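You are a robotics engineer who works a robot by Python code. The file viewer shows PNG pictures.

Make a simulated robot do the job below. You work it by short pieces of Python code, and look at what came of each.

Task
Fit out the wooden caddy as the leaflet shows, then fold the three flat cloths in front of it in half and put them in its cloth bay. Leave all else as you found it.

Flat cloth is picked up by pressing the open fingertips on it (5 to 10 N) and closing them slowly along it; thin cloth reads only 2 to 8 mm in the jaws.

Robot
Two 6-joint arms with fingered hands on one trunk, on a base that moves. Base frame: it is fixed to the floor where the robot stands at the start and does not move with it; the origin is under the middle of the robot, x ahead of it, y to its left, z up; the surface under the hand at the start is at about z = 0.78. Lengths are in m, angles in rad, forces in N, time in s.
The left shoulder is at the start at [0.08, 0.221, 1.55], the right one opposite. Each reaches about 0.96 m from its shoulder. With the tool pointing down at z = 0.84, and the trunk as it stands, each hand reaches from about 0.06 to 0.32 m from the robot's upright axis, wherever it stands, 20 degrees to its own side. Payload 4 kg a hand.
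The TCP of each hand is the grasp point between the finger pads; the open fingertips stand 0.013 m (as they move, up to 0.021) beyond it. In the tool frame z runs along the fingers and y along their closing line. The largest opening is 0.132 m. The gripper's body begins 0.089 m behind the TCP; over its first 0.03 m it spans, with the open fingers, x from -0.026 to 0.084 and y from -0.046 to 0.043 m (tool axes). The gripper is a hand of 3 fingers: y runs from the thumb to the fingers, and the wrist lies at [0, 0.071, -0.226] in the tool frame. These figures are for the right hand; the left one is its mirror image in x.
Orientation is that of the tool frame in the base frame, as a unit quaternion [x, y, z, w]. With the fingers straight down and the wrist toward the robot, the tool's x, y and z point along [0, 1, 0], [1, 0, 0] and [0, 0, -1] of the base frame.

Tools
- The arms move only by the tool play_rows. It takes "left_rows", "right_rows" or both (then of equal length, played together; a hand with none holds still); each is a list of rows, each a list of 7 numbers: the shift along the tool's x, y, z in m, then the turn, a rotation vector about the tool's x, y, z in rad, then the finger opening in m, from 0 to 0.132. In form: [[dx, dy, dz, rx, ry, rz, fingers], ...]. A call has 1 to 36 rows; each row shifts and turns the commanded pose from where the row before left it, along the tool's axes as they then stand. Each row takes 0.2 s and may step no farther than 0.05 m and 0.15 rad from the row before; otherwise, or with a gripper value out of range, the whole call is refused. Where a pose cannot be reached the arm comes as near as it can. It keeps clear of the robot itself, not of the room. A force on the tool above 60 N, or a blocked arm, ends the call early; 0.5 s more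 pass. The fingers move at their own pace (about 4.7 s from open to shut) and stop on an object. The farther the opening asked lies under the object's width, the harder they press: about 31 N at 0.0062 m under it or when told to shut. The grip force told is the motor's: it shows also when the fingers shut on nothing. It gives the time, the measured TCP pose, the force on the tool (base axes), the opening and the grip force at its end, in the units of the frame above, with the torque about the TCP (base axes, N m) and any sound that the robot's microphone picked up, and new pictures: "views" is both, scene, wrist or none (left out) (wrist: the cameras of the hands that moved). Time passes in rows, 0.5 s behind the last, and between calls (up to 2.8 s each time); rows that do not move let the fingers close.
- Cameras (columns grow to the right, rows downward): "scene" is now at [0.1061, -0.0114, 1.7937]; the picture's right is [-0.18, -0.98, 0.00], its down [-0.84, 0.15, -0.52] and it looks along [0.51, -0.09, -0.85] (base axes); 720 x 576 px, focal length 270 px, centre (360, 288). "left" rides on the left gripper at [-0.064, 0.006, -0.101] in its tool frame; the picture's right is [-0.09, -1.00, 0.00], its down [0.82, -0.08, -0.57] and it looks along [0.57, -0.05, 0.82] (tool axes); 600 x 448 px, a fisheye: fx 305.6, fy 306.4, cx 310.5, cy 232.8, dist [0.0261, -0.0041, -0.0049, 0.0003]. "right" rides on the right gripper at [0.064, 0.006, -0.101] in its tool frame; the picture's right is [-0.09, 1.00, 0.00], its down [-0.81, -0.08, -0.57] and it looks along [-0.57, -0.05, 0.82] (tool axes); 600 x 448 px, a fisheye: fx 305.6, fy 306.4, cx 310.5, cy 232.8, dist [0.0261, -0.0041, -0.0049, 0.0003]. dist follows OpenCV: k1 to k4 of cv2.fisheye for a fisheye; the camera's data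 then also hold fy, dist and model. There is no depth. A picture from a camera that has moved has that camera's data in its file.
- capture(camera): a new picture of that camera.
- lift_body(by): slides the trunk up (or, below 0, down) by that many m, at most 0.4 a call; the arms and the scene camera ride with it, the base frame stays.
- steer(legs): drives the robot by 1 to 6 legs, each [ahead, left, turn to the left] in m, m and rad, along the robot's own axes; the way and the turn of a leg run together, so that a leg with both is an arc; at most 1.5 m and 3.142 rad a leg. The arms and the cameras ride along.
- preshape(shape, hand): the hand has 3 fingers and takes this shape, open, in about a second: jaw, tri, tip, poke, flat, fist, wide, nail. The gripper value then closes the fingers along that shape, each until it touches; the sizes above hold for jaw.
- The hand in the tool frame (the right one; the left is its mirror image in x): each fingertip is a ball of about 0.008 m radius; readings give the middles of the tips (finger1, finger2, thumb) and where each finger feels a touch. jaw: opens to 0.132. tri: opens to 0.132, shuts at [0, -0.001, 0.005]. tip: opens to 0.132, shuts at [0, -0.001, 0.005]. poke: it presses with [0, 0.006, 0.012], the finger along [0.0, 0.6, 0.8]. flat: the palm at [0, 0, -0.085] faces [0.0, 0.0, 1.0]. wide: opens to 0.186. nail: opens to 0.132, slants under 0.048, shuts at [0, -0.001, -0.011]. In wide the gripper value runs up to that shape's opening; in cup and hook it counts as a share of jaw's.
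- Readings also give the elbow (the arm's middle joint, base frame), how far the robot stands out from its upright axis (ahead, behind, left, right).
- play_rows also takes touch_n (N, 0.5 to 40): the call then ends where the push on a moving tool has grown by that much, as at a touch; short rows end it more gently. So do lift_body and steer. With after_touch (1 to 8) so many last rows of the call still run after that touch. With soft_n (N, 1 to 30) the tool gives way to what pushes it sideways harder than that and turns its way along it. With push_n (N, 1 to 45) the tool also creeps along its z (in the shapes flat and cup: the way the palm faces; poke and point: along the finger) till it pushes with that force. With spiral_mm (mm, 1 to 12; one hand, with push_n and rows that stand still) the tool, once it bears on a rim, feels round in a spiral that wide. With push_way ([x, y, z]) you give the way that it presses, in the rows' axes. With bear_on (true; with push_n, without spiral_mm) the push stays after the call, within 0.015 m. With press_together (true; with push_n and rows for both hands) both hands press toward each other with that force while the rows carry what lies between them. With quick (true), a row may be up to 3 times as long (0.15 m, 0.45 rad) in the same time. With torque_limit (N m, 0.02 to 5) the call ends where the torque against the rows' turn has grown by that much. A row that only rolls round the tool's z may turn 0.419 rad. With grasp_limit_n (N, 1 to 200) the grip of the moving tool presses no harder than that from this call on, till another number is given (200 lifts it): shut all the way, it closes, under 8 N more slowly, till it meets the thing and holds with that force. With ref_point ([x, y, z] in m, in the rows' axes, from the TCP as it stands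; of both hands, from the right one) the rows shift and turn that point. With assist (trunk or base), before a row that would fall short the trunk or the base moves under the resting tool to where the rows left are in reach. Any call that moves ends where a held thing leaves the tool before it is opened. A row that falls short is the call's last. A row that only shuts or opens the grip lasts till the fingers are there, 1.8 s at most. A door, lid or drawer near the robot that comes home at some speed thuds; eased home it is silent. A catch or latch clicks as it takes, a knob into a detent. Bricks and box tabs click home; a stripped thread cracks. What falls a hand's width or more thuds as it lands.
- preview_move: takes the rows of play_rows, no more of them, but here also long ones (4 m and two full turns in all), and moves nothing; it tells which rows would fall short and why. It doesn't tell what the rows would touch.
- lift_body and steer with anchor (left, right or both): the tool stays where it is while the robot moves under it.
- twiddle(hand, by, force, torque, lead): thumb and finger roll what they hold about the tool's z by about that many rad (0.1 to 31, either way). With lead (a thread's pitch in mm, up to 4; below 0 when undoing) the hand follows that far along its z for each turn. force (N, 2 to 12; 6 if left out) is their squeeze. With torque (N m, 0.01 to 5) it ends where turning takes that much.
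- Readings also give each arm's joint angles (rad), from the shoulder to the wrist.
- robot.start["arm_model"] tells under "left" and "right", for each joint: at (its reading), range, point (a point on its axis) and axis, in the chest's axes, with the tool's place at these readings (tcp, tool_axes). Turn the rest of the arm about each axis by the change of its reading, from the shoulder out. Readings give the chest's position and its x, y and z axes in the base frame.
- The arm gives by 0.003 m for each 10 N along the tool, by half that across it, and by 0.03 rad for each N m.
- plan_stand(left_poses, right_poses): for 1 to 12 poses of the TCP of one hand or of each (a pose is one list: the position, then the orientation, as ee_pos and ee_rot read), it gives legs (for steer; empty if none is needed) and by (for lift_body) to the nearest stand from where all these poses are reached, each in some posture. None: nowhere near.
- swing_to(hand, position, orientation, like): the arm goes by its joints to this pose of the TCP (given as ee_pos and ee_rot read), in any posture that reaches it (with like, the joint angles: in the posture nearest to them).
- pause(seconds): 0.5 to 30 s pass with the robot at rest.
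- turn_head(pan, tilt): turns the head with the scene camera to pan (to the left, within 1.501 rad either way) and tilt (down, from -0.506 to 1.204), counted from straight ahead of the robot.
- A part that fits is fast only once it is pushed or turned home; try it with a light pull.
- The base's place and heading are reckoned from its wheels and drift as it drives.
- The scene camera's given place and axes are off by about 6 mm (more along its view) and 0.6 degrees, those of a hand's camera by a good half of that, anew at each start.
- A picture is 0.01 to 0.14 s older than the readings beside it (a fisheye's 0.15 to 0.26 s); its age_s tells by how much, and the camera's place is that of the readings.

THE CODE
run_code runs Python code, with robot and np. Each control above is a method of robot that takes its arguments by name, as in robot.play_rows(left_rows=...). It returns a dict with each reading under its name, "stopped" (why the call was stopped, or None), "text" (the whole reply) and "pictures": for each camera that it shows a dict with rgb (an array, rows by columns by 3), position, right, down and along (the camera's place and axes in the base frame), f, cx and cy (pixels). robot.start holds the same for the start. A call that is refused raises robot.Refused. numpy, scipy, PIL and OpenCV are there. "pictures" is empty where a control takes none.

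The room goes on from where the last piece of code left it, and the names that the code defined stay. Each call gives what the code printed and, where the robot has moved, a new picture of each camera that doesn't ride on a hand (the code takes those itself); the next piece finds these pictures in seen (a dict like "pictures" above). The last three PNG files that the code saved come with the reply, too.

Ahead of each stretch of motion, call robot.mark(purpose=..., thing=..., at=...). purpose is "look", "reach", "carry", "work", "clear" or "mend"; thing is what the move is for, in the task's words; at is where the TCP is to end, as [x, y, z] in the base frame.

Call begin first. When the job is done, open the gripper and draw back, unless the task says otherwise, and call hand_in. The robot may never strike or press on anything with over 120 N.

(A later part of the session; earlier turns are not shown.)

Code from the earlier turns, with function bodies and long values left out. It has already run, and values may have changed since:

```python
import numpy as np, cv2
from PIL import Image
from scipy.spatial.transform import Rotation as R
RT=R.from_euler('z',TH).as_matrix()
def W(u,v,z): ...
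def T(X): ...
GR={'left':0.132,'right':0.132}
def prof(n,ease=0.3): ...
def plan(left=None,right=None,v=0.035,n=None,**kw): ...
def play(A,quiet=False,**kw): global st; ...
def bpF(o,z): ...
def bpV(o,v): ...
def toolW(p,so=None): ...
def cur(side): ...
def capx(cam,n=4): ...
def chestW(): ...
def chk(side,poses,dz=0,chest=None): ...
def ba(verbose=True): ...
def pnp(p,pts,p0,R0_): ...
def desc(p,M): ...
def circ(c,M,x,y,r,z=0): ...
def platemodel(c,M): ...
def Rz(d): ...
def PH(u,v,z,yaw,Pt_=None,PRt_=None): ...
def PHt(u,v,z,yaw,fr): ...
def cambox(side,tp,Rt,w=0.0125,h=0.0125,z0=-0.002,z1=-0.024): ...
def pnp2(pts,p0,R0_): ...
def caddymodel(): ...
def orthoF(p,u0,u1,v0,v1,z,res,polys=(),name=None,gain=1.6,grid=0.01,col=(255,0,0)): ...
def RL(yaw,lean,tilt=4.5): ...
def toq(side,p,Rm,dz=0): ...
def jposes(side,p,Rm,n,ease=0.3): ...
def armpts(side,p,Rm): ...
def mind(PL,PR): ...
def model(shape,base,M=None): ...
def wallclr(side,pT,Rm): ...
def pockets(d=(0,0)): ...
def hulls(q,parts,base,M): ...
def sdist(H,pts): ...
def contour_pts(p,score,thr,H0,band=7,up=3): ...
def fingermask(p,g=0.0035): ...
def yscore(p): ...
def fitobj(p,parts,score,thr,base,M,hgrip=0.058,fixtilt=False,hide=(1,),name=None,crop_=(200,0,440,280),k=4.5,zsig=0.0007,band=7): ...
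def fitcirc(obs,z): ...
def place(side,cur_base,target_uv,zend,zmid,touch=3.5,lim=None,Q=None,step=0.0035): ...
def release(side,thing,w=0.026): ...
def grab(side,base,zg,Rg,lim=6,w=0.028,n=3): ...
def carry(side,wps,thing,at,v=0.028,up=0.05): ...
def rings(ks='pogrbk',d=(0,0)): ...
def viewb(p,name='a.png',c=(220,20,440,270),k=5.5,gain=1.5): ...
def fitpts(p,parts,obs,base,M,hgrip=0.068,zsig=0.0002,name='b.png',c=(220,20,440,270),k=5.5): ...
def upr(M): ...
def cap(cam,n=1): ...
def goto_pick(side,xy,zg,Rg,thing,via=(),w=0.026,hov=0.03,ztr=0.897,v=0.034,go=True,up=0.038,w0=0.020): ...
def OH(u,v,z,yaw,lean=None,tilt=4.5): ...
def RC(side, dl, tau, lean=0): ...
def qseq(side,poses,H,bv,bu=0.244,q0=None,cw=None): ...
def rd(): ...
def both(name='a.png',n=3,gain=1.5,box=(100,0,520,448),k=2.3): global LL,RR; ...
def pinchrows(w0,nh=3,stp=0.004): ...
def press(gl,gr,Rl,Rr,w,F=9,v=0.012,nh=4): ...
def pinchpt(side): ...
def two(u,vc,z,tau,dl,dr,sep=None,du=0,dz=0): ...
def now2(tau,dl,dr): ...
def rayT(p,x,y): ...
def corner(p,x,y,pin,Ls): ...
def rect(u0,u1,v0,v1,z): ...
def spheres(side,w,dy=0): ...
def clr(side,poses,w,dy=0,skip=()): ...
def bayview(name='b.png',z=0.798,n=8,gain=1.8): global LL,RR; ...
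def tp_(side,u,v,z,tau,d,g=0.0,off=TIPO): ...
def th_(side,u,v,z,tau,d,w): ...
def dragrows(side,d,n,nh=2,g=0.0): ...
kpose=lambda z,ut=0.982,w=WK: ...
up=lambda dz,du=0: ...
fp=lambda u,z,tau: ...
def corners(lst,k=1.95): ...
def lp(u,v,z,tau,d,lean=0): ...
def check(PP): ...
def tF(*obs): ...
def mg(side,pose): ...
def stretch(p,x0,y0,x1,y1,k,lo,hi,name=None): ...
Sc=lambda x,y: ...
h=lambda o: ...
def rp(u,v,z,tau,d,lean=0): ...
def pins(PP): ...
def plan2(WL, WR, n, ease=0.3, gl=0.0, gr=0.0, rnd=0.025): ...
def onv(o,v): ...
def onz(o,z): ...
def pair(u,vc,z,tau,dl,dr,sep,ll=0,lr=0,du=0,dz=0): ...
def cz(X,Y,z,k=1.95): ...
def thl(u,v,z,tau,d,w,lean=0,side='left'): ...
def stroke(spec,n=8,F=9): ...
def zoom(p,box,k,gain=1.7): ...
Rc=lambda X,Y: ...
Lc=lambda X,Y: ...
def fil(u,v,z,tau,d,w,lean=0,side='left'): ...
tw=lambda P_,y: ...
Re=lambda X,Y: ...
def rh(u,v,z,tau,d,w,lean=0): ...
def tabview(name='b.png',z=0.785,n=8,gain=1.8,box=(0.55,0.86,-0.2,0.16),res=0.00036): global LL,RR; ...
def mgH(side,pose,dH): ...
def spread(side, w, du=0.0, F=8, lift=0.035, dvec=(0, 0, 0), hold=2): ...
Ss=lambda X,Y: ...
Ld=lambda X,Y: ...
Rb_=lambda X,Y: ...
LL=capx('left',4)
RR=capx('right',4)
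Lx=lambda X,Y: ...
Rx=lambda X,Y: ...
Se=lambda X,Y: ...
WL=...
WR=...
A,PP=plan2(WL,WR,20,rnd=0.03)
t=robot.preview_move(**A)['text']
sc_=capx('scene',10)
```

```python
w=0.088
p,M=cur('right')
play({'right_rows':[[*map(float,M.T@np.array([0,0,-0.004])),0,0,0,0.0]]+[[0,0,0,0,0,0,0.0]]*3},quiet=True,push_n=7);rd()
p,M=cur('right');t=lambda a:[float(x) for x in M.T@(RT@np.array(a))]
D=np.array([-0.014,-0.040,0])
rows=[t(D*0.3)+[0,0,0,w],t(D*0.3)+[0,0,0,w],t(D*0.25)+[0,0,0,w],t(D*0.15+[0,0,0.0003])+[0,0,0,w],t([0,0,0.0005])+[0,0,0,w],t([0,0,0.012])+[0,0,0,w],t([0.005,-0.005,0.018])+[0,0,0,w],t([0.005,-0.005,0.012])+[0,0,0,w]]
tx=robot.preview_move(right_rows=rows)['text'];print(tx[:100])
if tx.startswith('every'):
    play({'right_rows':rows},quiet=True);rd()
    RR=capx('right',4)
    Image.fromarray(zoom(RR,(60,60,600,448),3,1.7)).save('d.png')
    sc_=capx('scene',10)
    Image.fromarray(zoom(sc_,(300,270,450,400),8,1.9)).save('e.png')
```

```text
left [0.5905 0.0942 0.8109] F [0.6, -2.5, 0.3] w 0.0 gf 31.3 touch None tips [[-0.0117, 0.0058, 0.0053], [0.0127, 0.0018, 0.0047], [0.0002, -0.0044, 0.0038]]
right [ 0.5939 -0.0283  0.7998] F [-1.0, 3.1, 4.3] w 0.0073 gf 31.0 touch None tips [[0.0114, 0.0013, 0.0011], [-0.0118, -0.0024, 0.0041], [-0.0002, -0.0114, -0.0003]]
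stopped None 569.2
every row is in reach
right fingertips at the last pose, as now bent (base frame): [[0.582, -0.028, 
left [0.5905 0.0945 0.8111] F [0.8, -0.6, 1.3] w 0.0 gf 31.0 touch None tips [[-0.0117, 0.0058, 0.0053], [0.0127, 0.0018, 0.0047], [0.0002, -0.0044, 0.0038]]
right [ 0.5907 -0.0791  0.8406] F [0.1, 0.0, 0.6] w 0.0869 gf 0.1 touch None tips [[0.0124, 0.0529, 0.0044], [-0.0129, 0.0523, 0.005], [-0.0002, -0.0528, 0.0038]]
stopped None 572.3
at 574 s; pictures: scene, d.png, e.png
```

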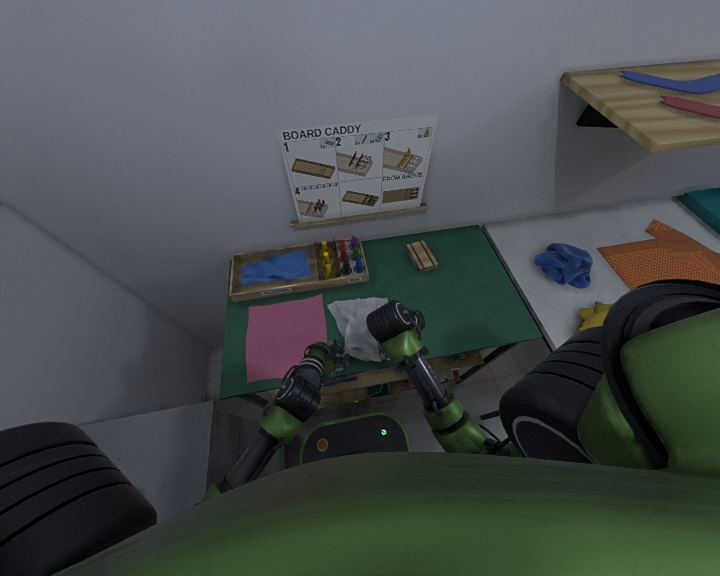

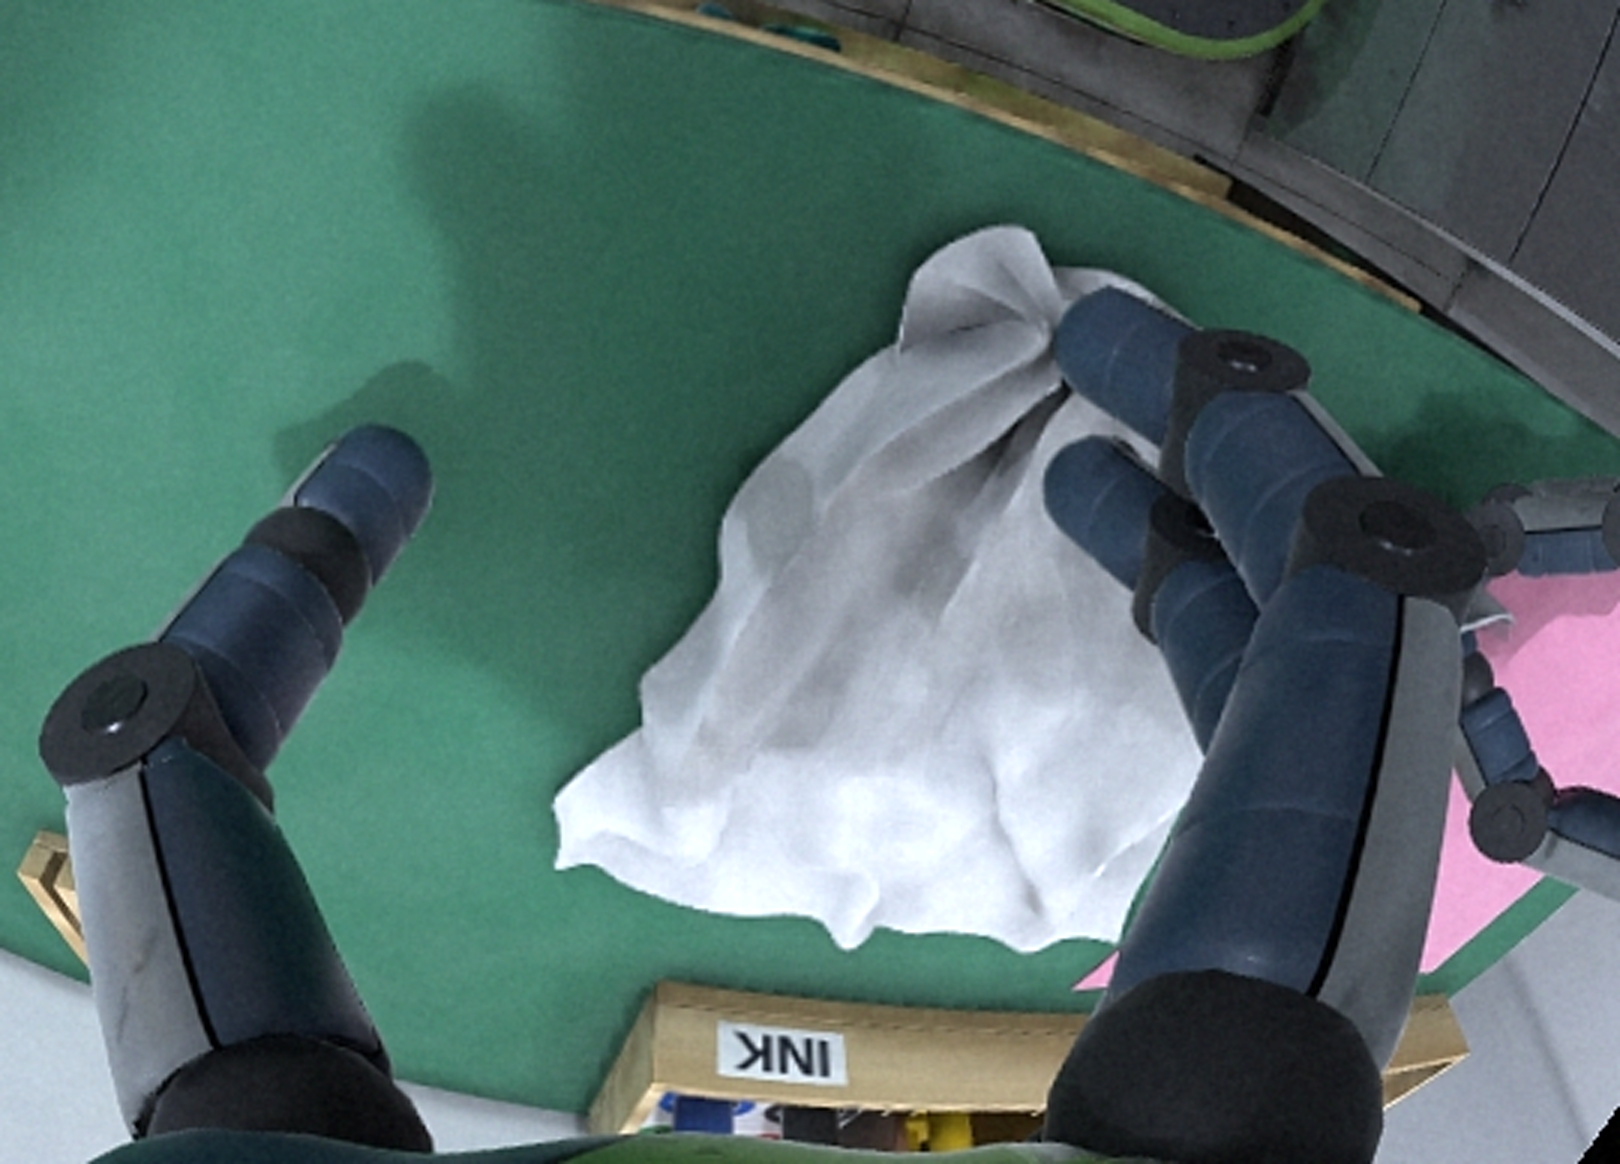

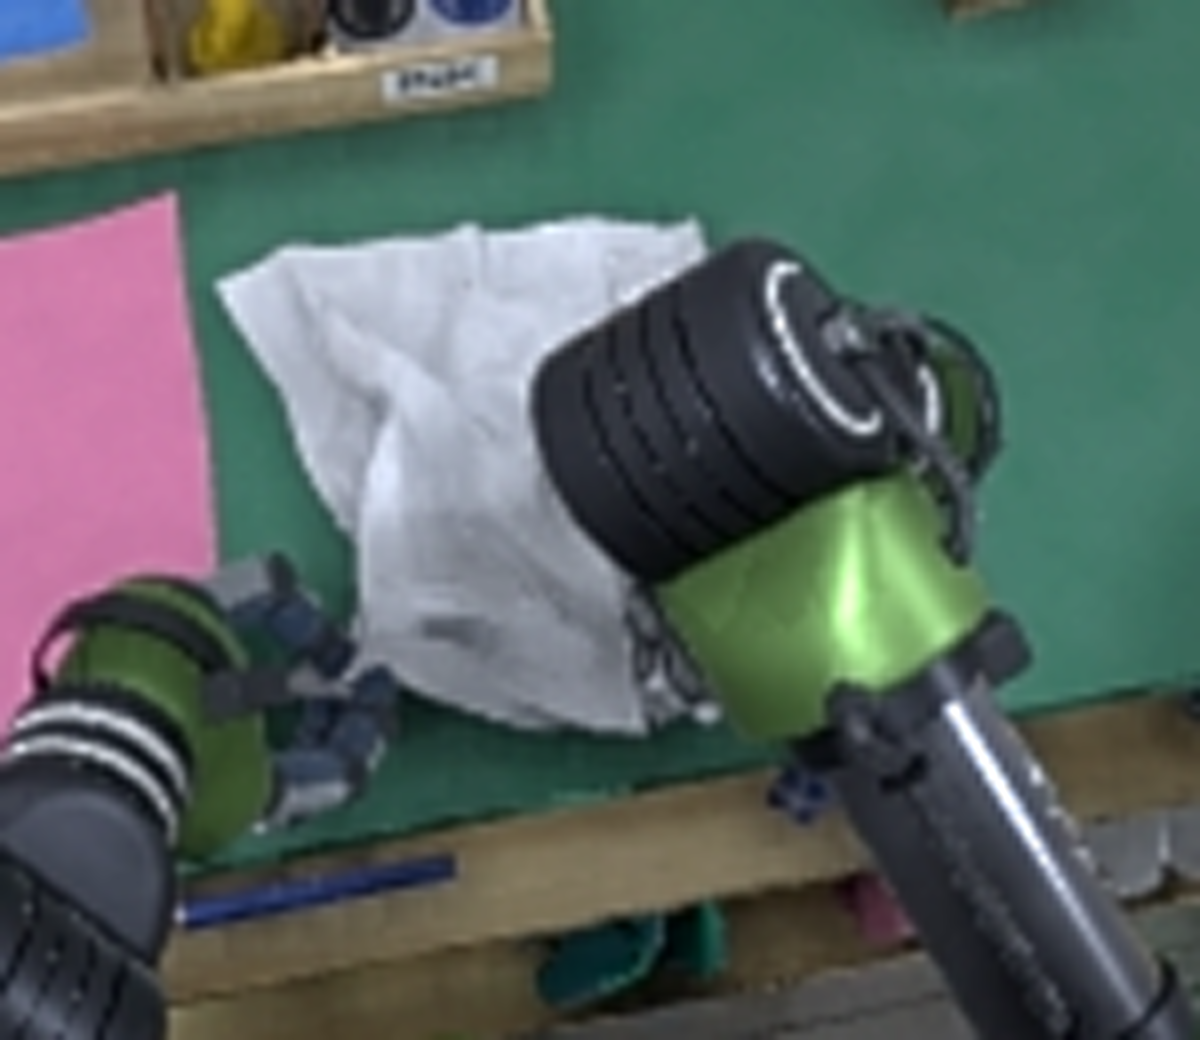

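```python
RR=capx('right',8)
Image.fromarray(np.hstack([orthoF(RR,0.54,0.86,-0.16,0.16,0.786,0.0003,gain=1.7,grid=0.02),cv2.resize(zoom(RR,(330,110,460,240),8,1.7),(900,900))[np.r_[0:900,np.zeros(167,int)][:orthoF(RR,0.54,0.86,-0.16,0.16,0.786,0.0003).shape[0]]]])).save('b.png')
```

```text
at 577 s; pictures: b.png
```

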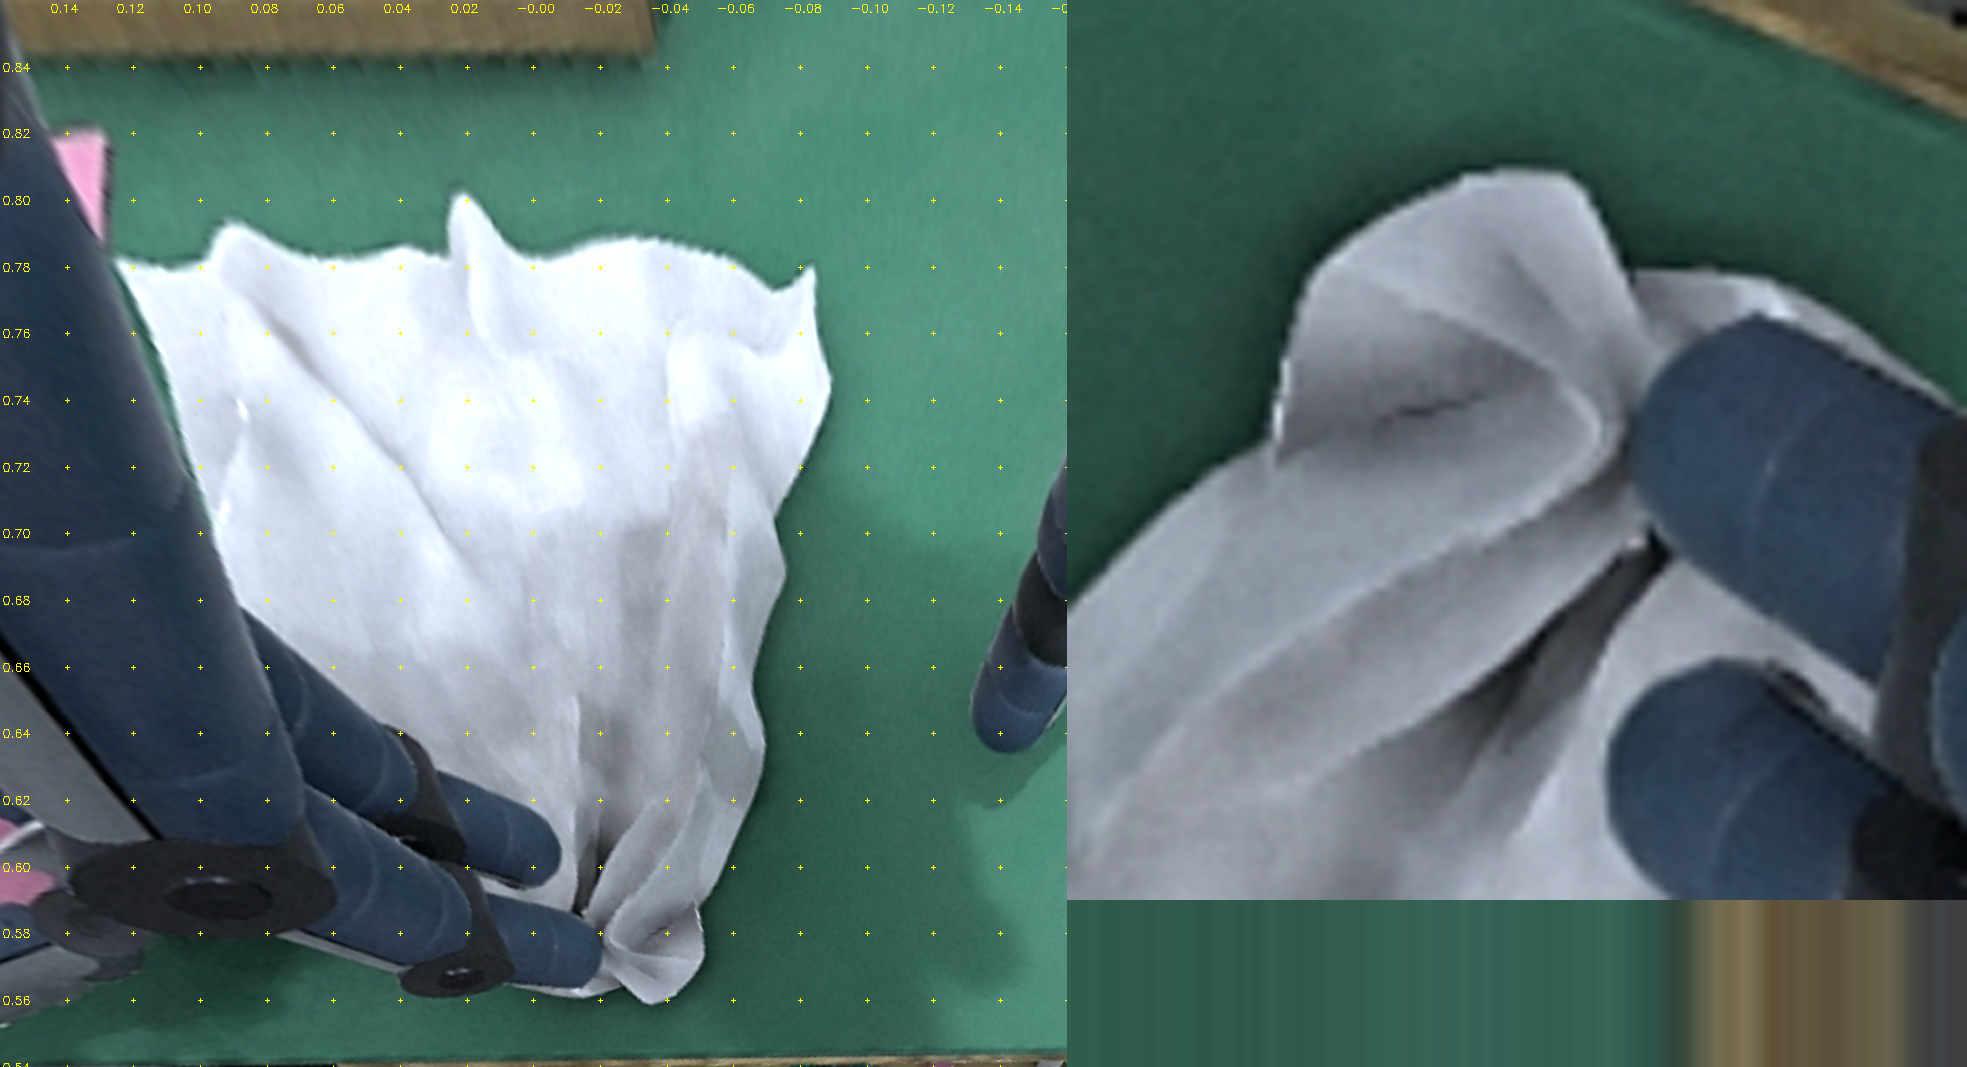

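```python
def tipP(side,which,u,v,z,d,w,tau=0,lean=0,rx=0):
    M=RC(side,d,tau,lean)@R.from_euler('x',np.radians(rx)).as_matrix();sx=1 if side=='right' else -1
    o={'f1':[0.012*sx,w/2+0.0085,0.005],'f2':[-0.012*sx,w/2+0.0085,0.005],'f':[0,w/2+0.0085,0.005],'th':[0,-w/2-0.009,0.004]}[which]
    return (W(u,v,z)-M@np.array(o),M,w)
def tips(side,P_):
    w=P_[2];sx=1 if side=='right' else -1
    return [tw(P_,o).round(4).tolist() for o in ([0.012*sx,w/2+0.0085,0.005],[-0.012*sx,w/2+0.0085,0.005],[0,-w/2-0.009,0.004])]
w=0.087
Pa=tipP('right','f1',0.574,-0.041,0.815,62,w,0,14,6);Pb=tipP('right','f1',0.574,-0.041,0.7935,62,w,0,14,6);Pc=tipP('right','f1',0.582,-0.122,0.7935,62,w,0,14,6)
print(tips('right',Pb),mg('right',Pb),mg('right',Pc))
A,PP=plan(right=[Pa,Pb],n=6);print(mind([cur('left')]*6,PP['right']))
```

```text
[[0.574, -0.041, 0.7935], [0.5946, -0.0301, 0.7993], [0.6305, -0.1286, 0.808]] 0.37 0.35
right rows 6 min margin 0.18 at 0 end 0.37 [-0.44 -0.45  0.    2.19 -0.8  -1.49 -1.54]
[0.2 0.2 0.2 0.2 0.2 0.2]
at 580 s; pictures: none, as the robot has not moved
```

```python
for r_ in A['right_rows']: r_[6]=w
robot.mark(purpose='mend',thing='white cloth',at=[float(x) for x in Pc[0]])
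play(A,quiet=True)
p,M=cur('right');d=M.T@(RT@np.array([0.008,-0.081,0]))
rows=[[0,0,0,0,0,0,w]]*3+[[*map(float,d*s_),0,0,0,w] for s_ in np.diff(np.r_[0,prof(10,0.3)])]
play({'right_rows':rows},quiet=True,push_n=9,push_way=[float(x) for x in M.T@np.array([0,0,-1.0])]);rd()
RR=capx('right',4)
Image.fromarray(zoom(RR,(160,60,600,448),3,1.7)).save('d.png')
sc_=capx('scene',10)
Image.fromarray(zoom(sc_,(300,270,450,400),8,1.9)).save('e.png')
```

```text
left [0.5902 0.0951 0.8119] F [0.4, -2.7, 0.4] w 0.0 gf 31.2 touch None tips [[-0.0117, 0.0058, 0.0053], [0.0127, 0.0018, 0.0047], [0.0002, -0.0044, 0.0038]]
right [ 0.6138 -0.1609  0.8019] F [-1.9, 6.0, 9.1] w 0.0873 gf 0.1 touch [[0.0161, 0.0566, 0.0135], None, None] tips [[0.0116, 0.0531, 0.0051], [-0.0116, 0.0513, 0.0048], [-0.0002, -0.0528, 0.0038]]
stopped None 585.4
at 587 s; pictures: scene, d.png, e.png
```

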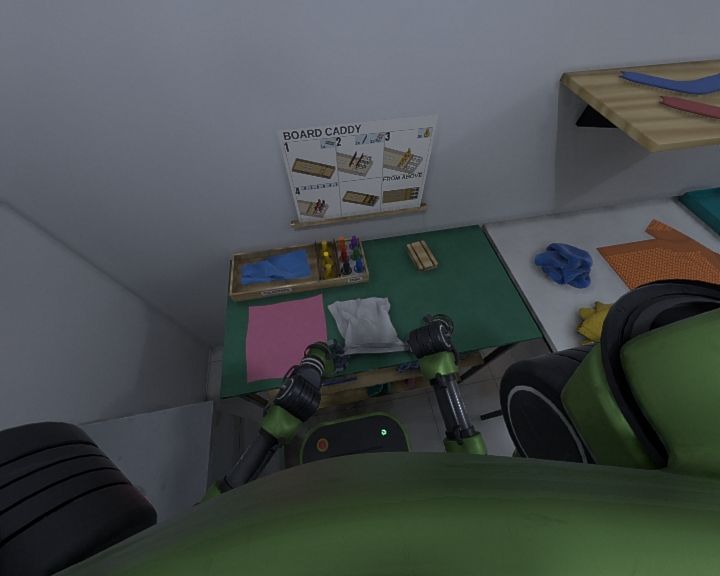

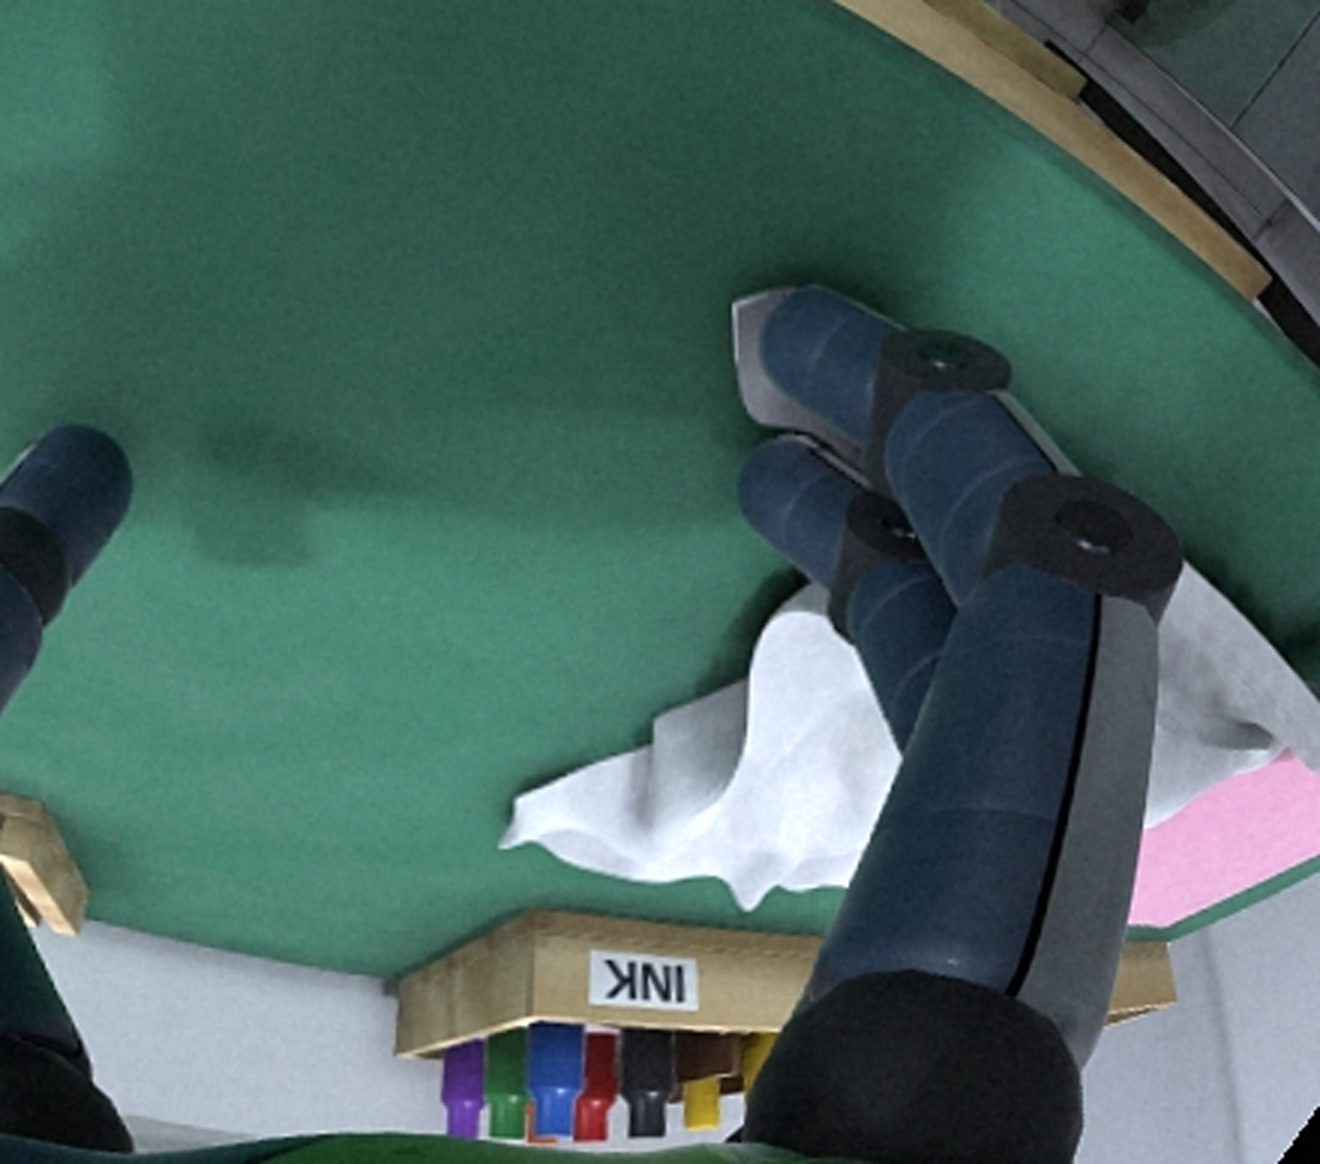

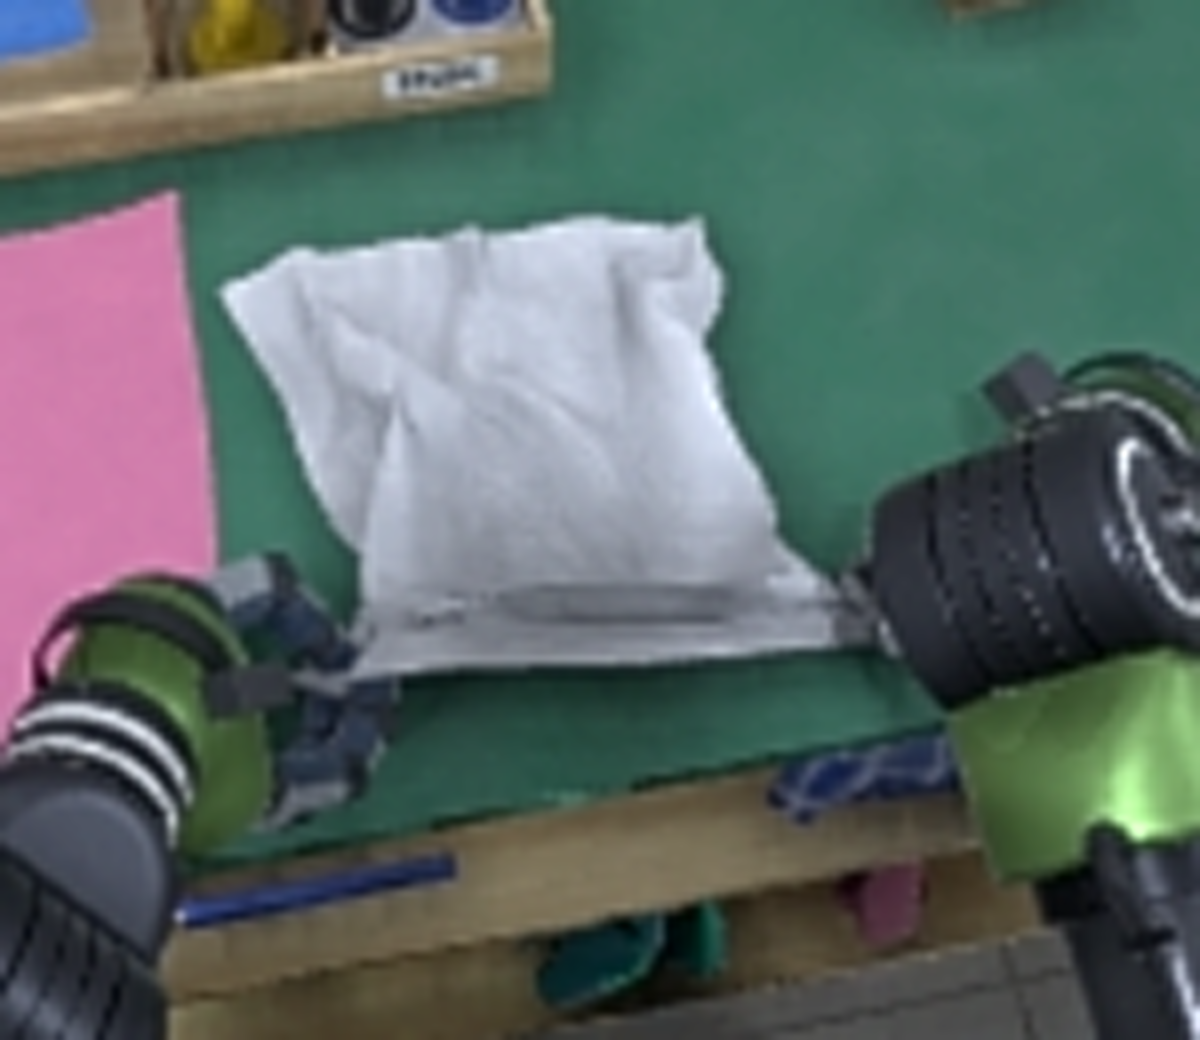

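```python
w=0.068
p,M=cur('right')
P0=(p+RT@np.array([0.004,0.004,0.03]),M,0.08)
Pa=tipP('right','th',0.762,-0.073,0.825,18,w,-8,3);Pb=tipP('right','th',0.763,-0.074,0.7945,18,w,-8,3)
A,PP=plan(right=[P0,Pa,Pb],n=14)
for i,r_ in enumerate(A['right_rows']): r_[6]=0.087 if i<3 else w
print(mind([cur('left')]*14,PP['right']),tips('right',Pb));t=robot.preview_move(**A)['text'];print(t[:60])
if t.startswith('every'):
    robot.mark(purpose='mend',thing='white cloth',at=[float(x) for x in Pb[0]])
    play(A,quiet=True);rd()
    RR=capx('right',4)
    Image.fromarray(zoom(RR,(60,60,500,448),3,1.7)).save('d.png')
```

```text
right rows 14 min margin 0.3 at 2 end 0.35 [-0.17 -0.02  0.    1.88 -0.26 -1.36 -2.65]
[0.28 0.28 0.27 0.26 0.26 0.25 0.24 0.24 0.24 0.23 0.23 0.23 0.23 0.23] [[0.6786, -0.0589, 0.8047], [0.6861, -0.0361, 0.8049], [0.763, -0.074, 0.7945]]
every row is in reach
right fingertips at the last pose, as 
left [0.591  0.0949 0.8117] F [0.4, 0.1, 0.9] w 0.0 gf 31.0 touch None tips [[-0.0117, 0.0058, 0.0053], [0.0127, 0.0018, 0.0047], [0.0002, -0.0044, 0.0038]]
right [ 0.7227 -0.0615  0.8005] F [0.4, 0.7, 3.0] w 0.0671 gf 0.0 touch None tips [[0.0121, 0.0413, 0.005], [-0.0118, 0.0416, 0.0045], [0.0006, -0.043, 0.0038]]
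stopped None 593.3
at 594 s; pictures: scene, d.png
```

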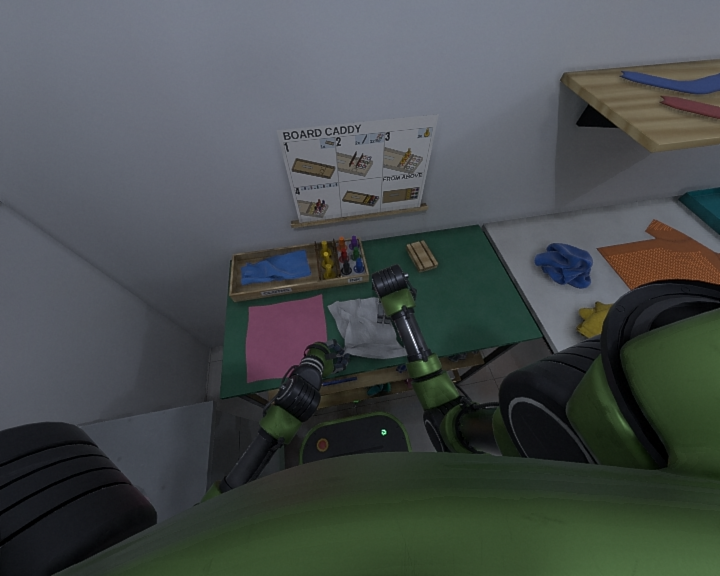

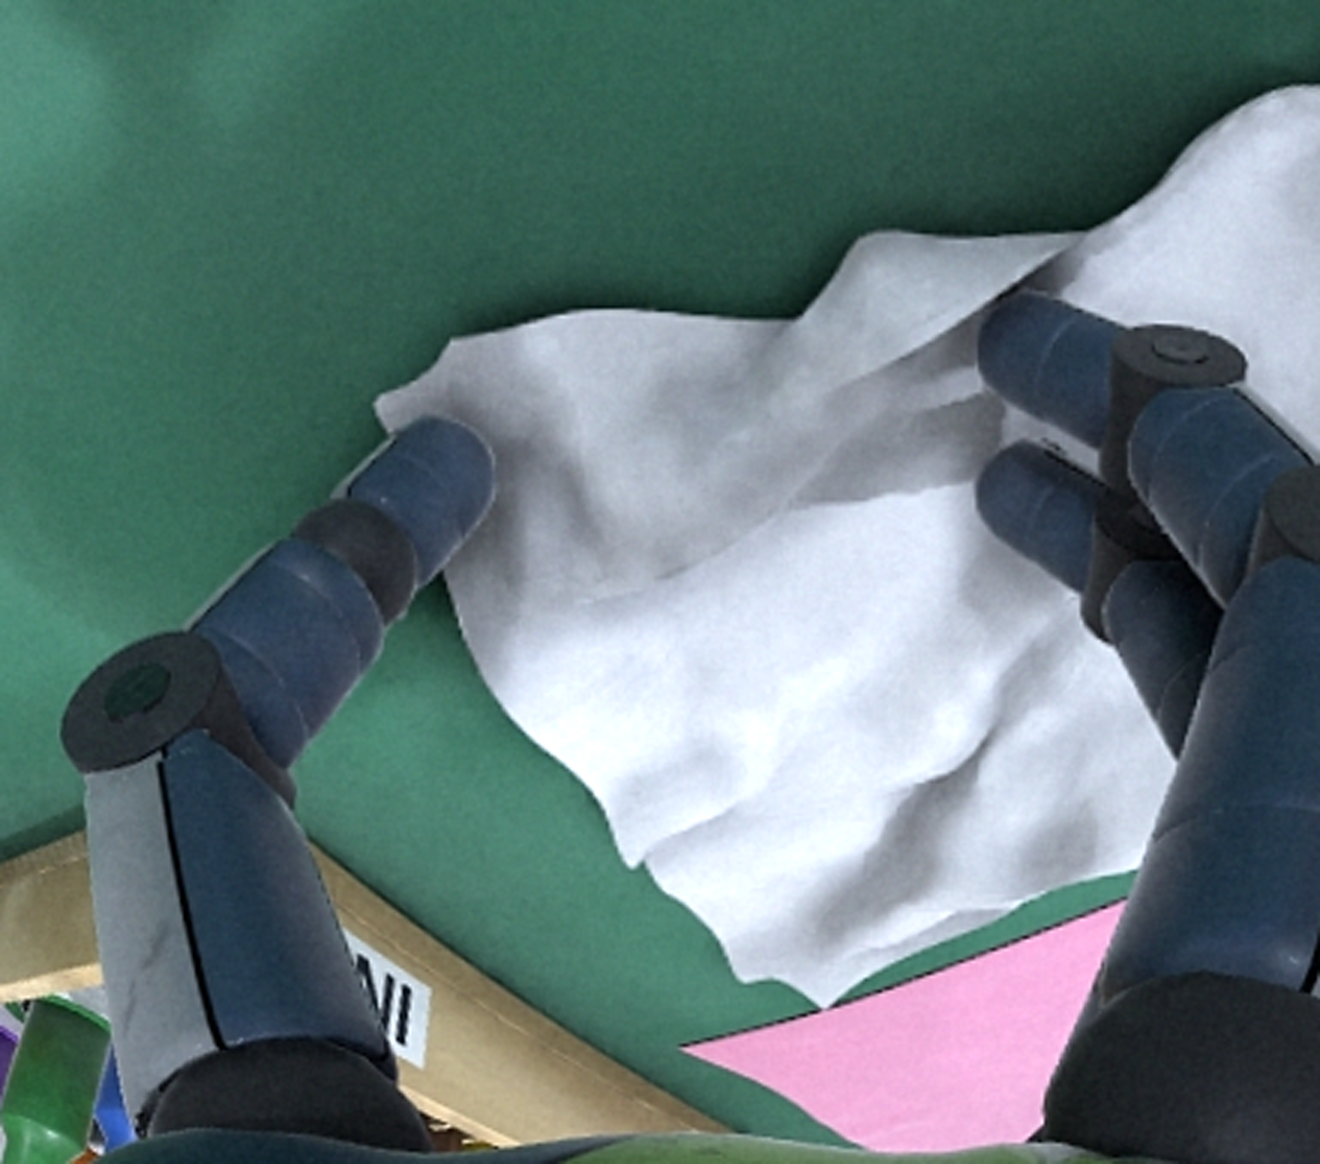

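```python
rd()
both('a.png',n=6,gain=1.6,box=(0,0,600,448),k=1.6)
tabview('b.png',0.785,box=(0.54,0.88,-0.2,0.18),res=0.0004)
p=capx('scene',4); print(p['position'],p['along'])
Image.fromarray(cv2.resize(p['rgb'],None,fx=2,fy=2,interpolation=cv2.INTER_CUBIC)).save('c.png')
```

```text
left [0.5909 0.0949 0.8117] F [0.4, 0.1, 0.9] w 0.0 gf 31.0 touch None tips [[-0.0117, 0.0058, 0.0053], [0.0127, 0.0018, 0.0047], [0.0002, -0.0044, 0.0038]]
right [ 0.7222 -0.0618  0.8002] F [0.4, 0.7, 3.0] w 0.0671 gf 0.0 touch None tips [[0.0121, 0.0413, 0.005], [-0.0118, 0.0416, 0.0045], [0.0006, -0.043, 0.0038]]
stopped None 593.3
[0.3361 0.1258 1.5931] [ 0.523  -0.0435 -0.8512]
at 600 s; pictures: a.png, b.png, c.png
```

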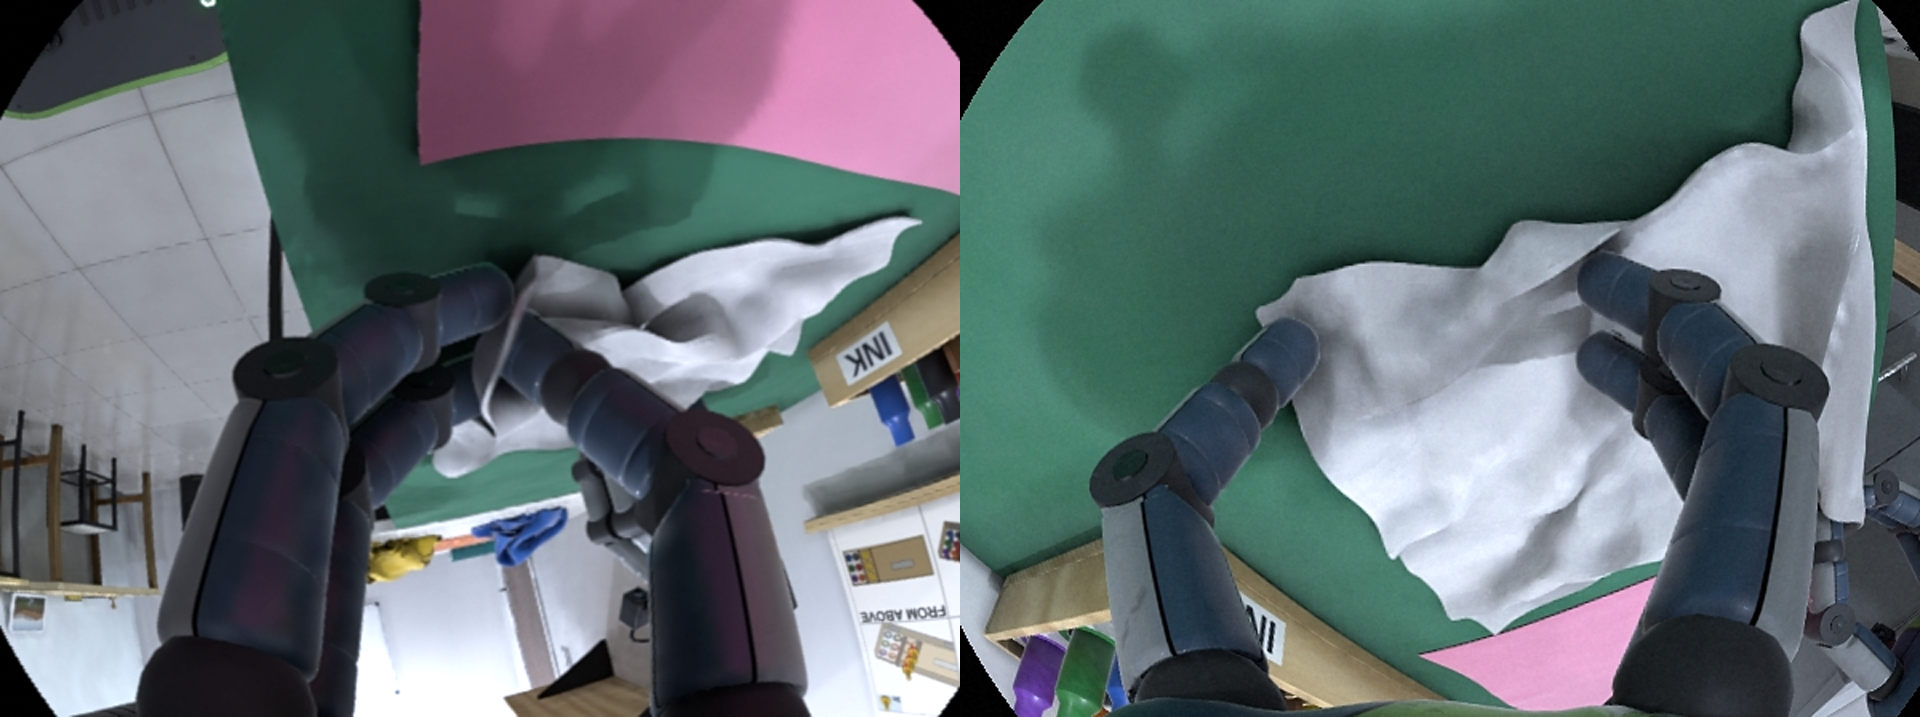

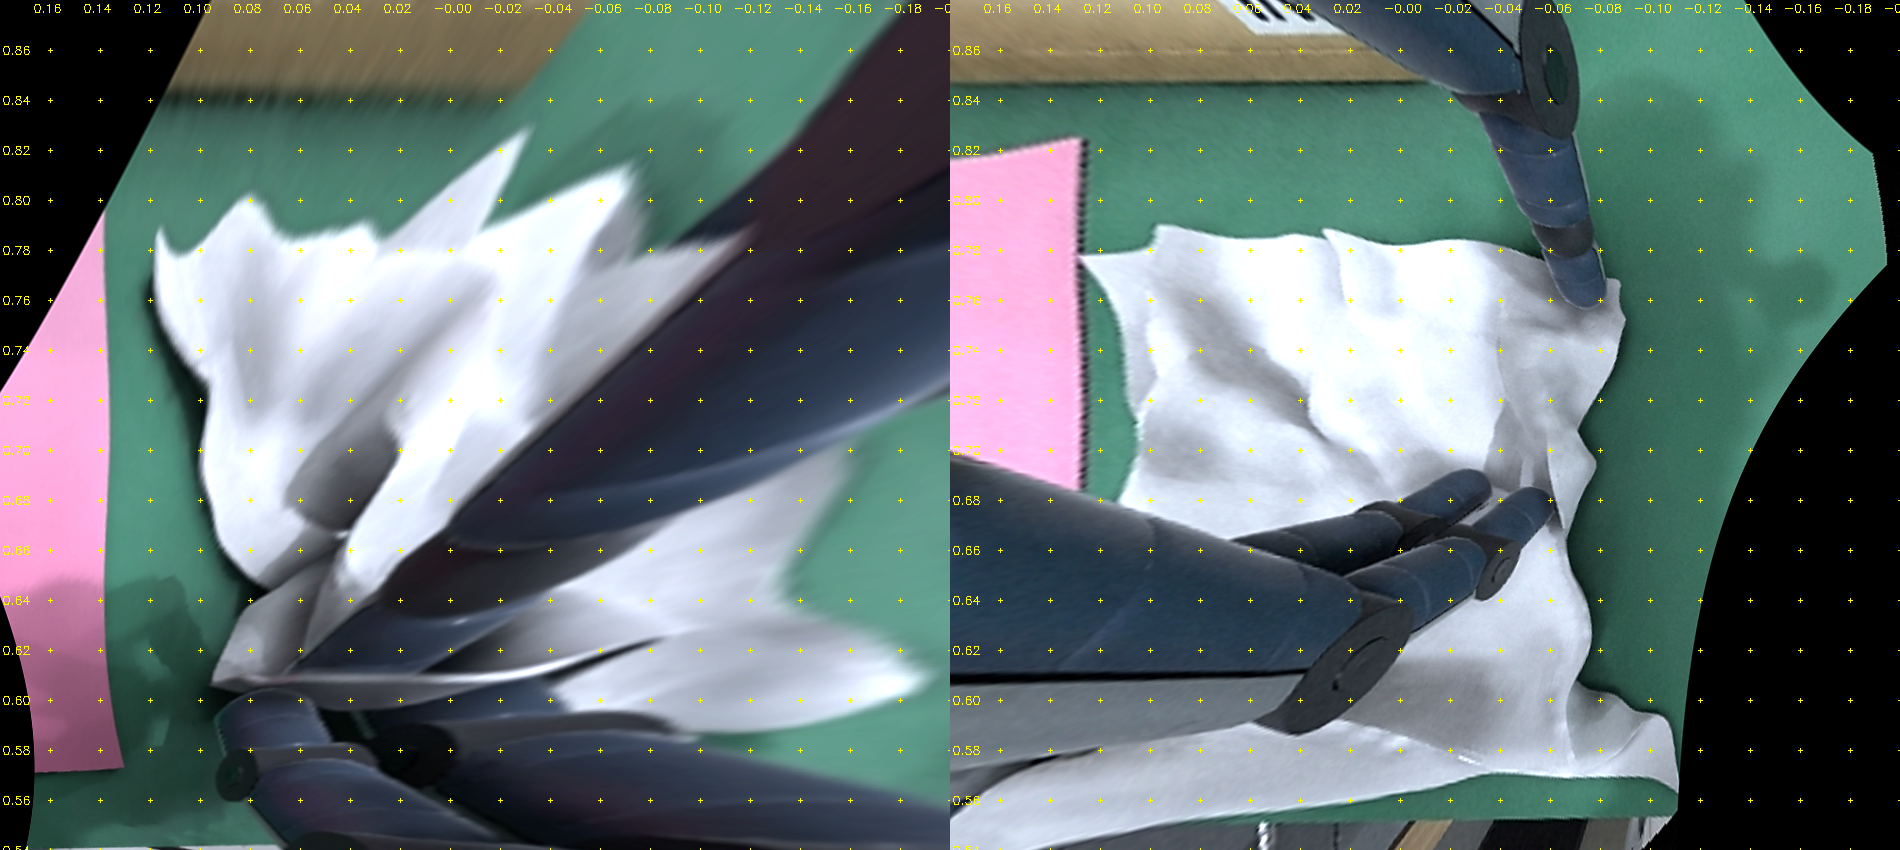

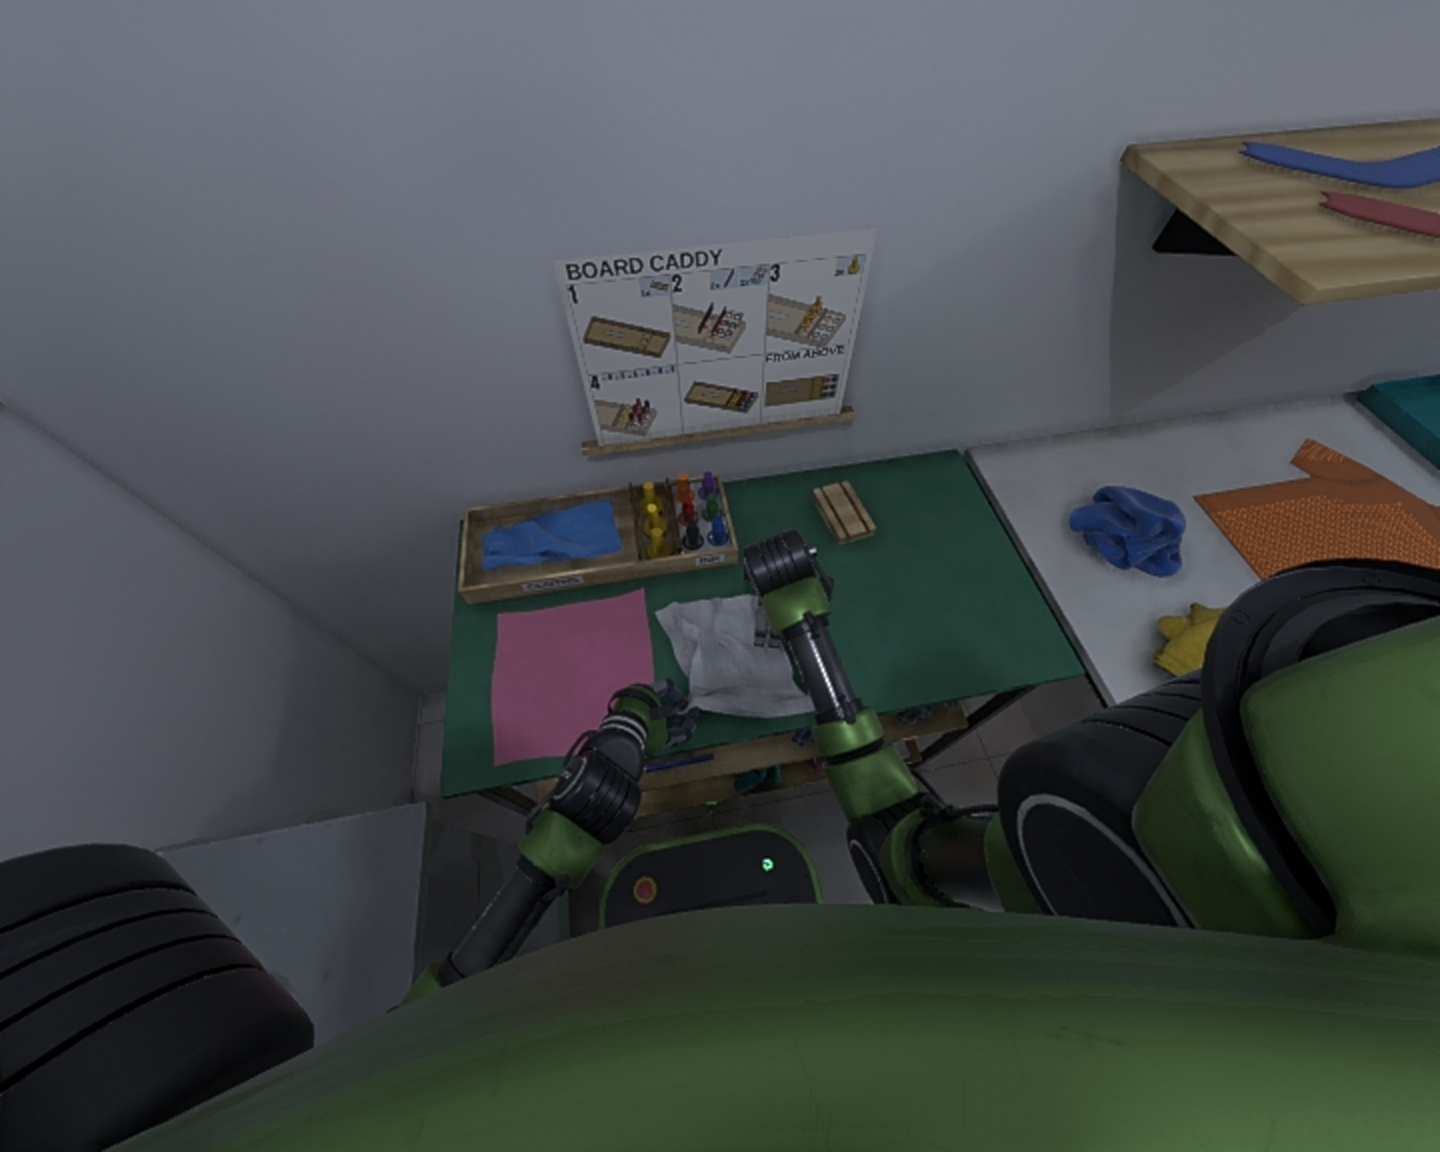

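```python
tgt=thl(0.812,-0.120,0.7925,-8,18,0.068,3,'right')
p0,M0=cur('right')
print(T(tgt[0]).round(4), tips('right',(p0,M0,0.068)))
tgt=(np.r_[tgt[0][:2],p0[2]],M0,0.068)
A,PP=plan(right=[tgt],n=14)
for r_ in A['right_rows']: r_[6]=GR['right']
print(GR, clr('right',PP['right'],0.068))
down=[float(x) for x in M0.T@np.array([0,0,-1.])]
A['right_rows']=[[0,0,0,0,0,0,GR['right']]]*2+A['right_rows']
robot.mark(purpose='mend',thing='white cloth',at=[float(x) for x in tgt[0]])
play(A,quiet=True,push_n=8,push_way=down);rd()
both('a.png',n=6,gain=1.5,box=(0,0,600,448),k=1.6)
tabview('b.png',0.785,box=(0.54,0.88,-0.2,0.18),res=0.0004,gain=1.5)
```

```text
[ 0.772  -0.1069  0.8022] [[0.6781, -0.06, 0.8003], [0.6855, -0.0372, 0.8001], [0.7627, -0.0748, 0.7909]]
right rows 14 min margin 0.24 at 11 end 0.24 [-0.05  0.08  0.    1.75 -0.22 -1.29 -2.77]
{'left': 0.0, 'right': 0.068} [('table', (0.0004, 12)), ('front', (0.063, 2)), ('floor', (0.0711, 4))]
left [0.5905 0.095  0.8117] F [0.8, -0.8, 0.9] w 0.0 gf 31.2 touch None tips [[-0.0117, 0.0058, 0.0053], [0.0127, 0.0018, 0.0047], [0.0002, -0.0044, 0.0038]]
right [ 0.7714 -0.1047  0.8003] F [-4.4, 3.8, 8.1] w 0.0689 gf 0.0 touch None tips [[0.0115, 0.0422, 0.0057], [-0.0118, 0.0416, 0.0045], [-0.0001, -0.0448, 0.0043]]
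stopped None 606.4
at 609 s; pictures: scene, a.png, b.png
```

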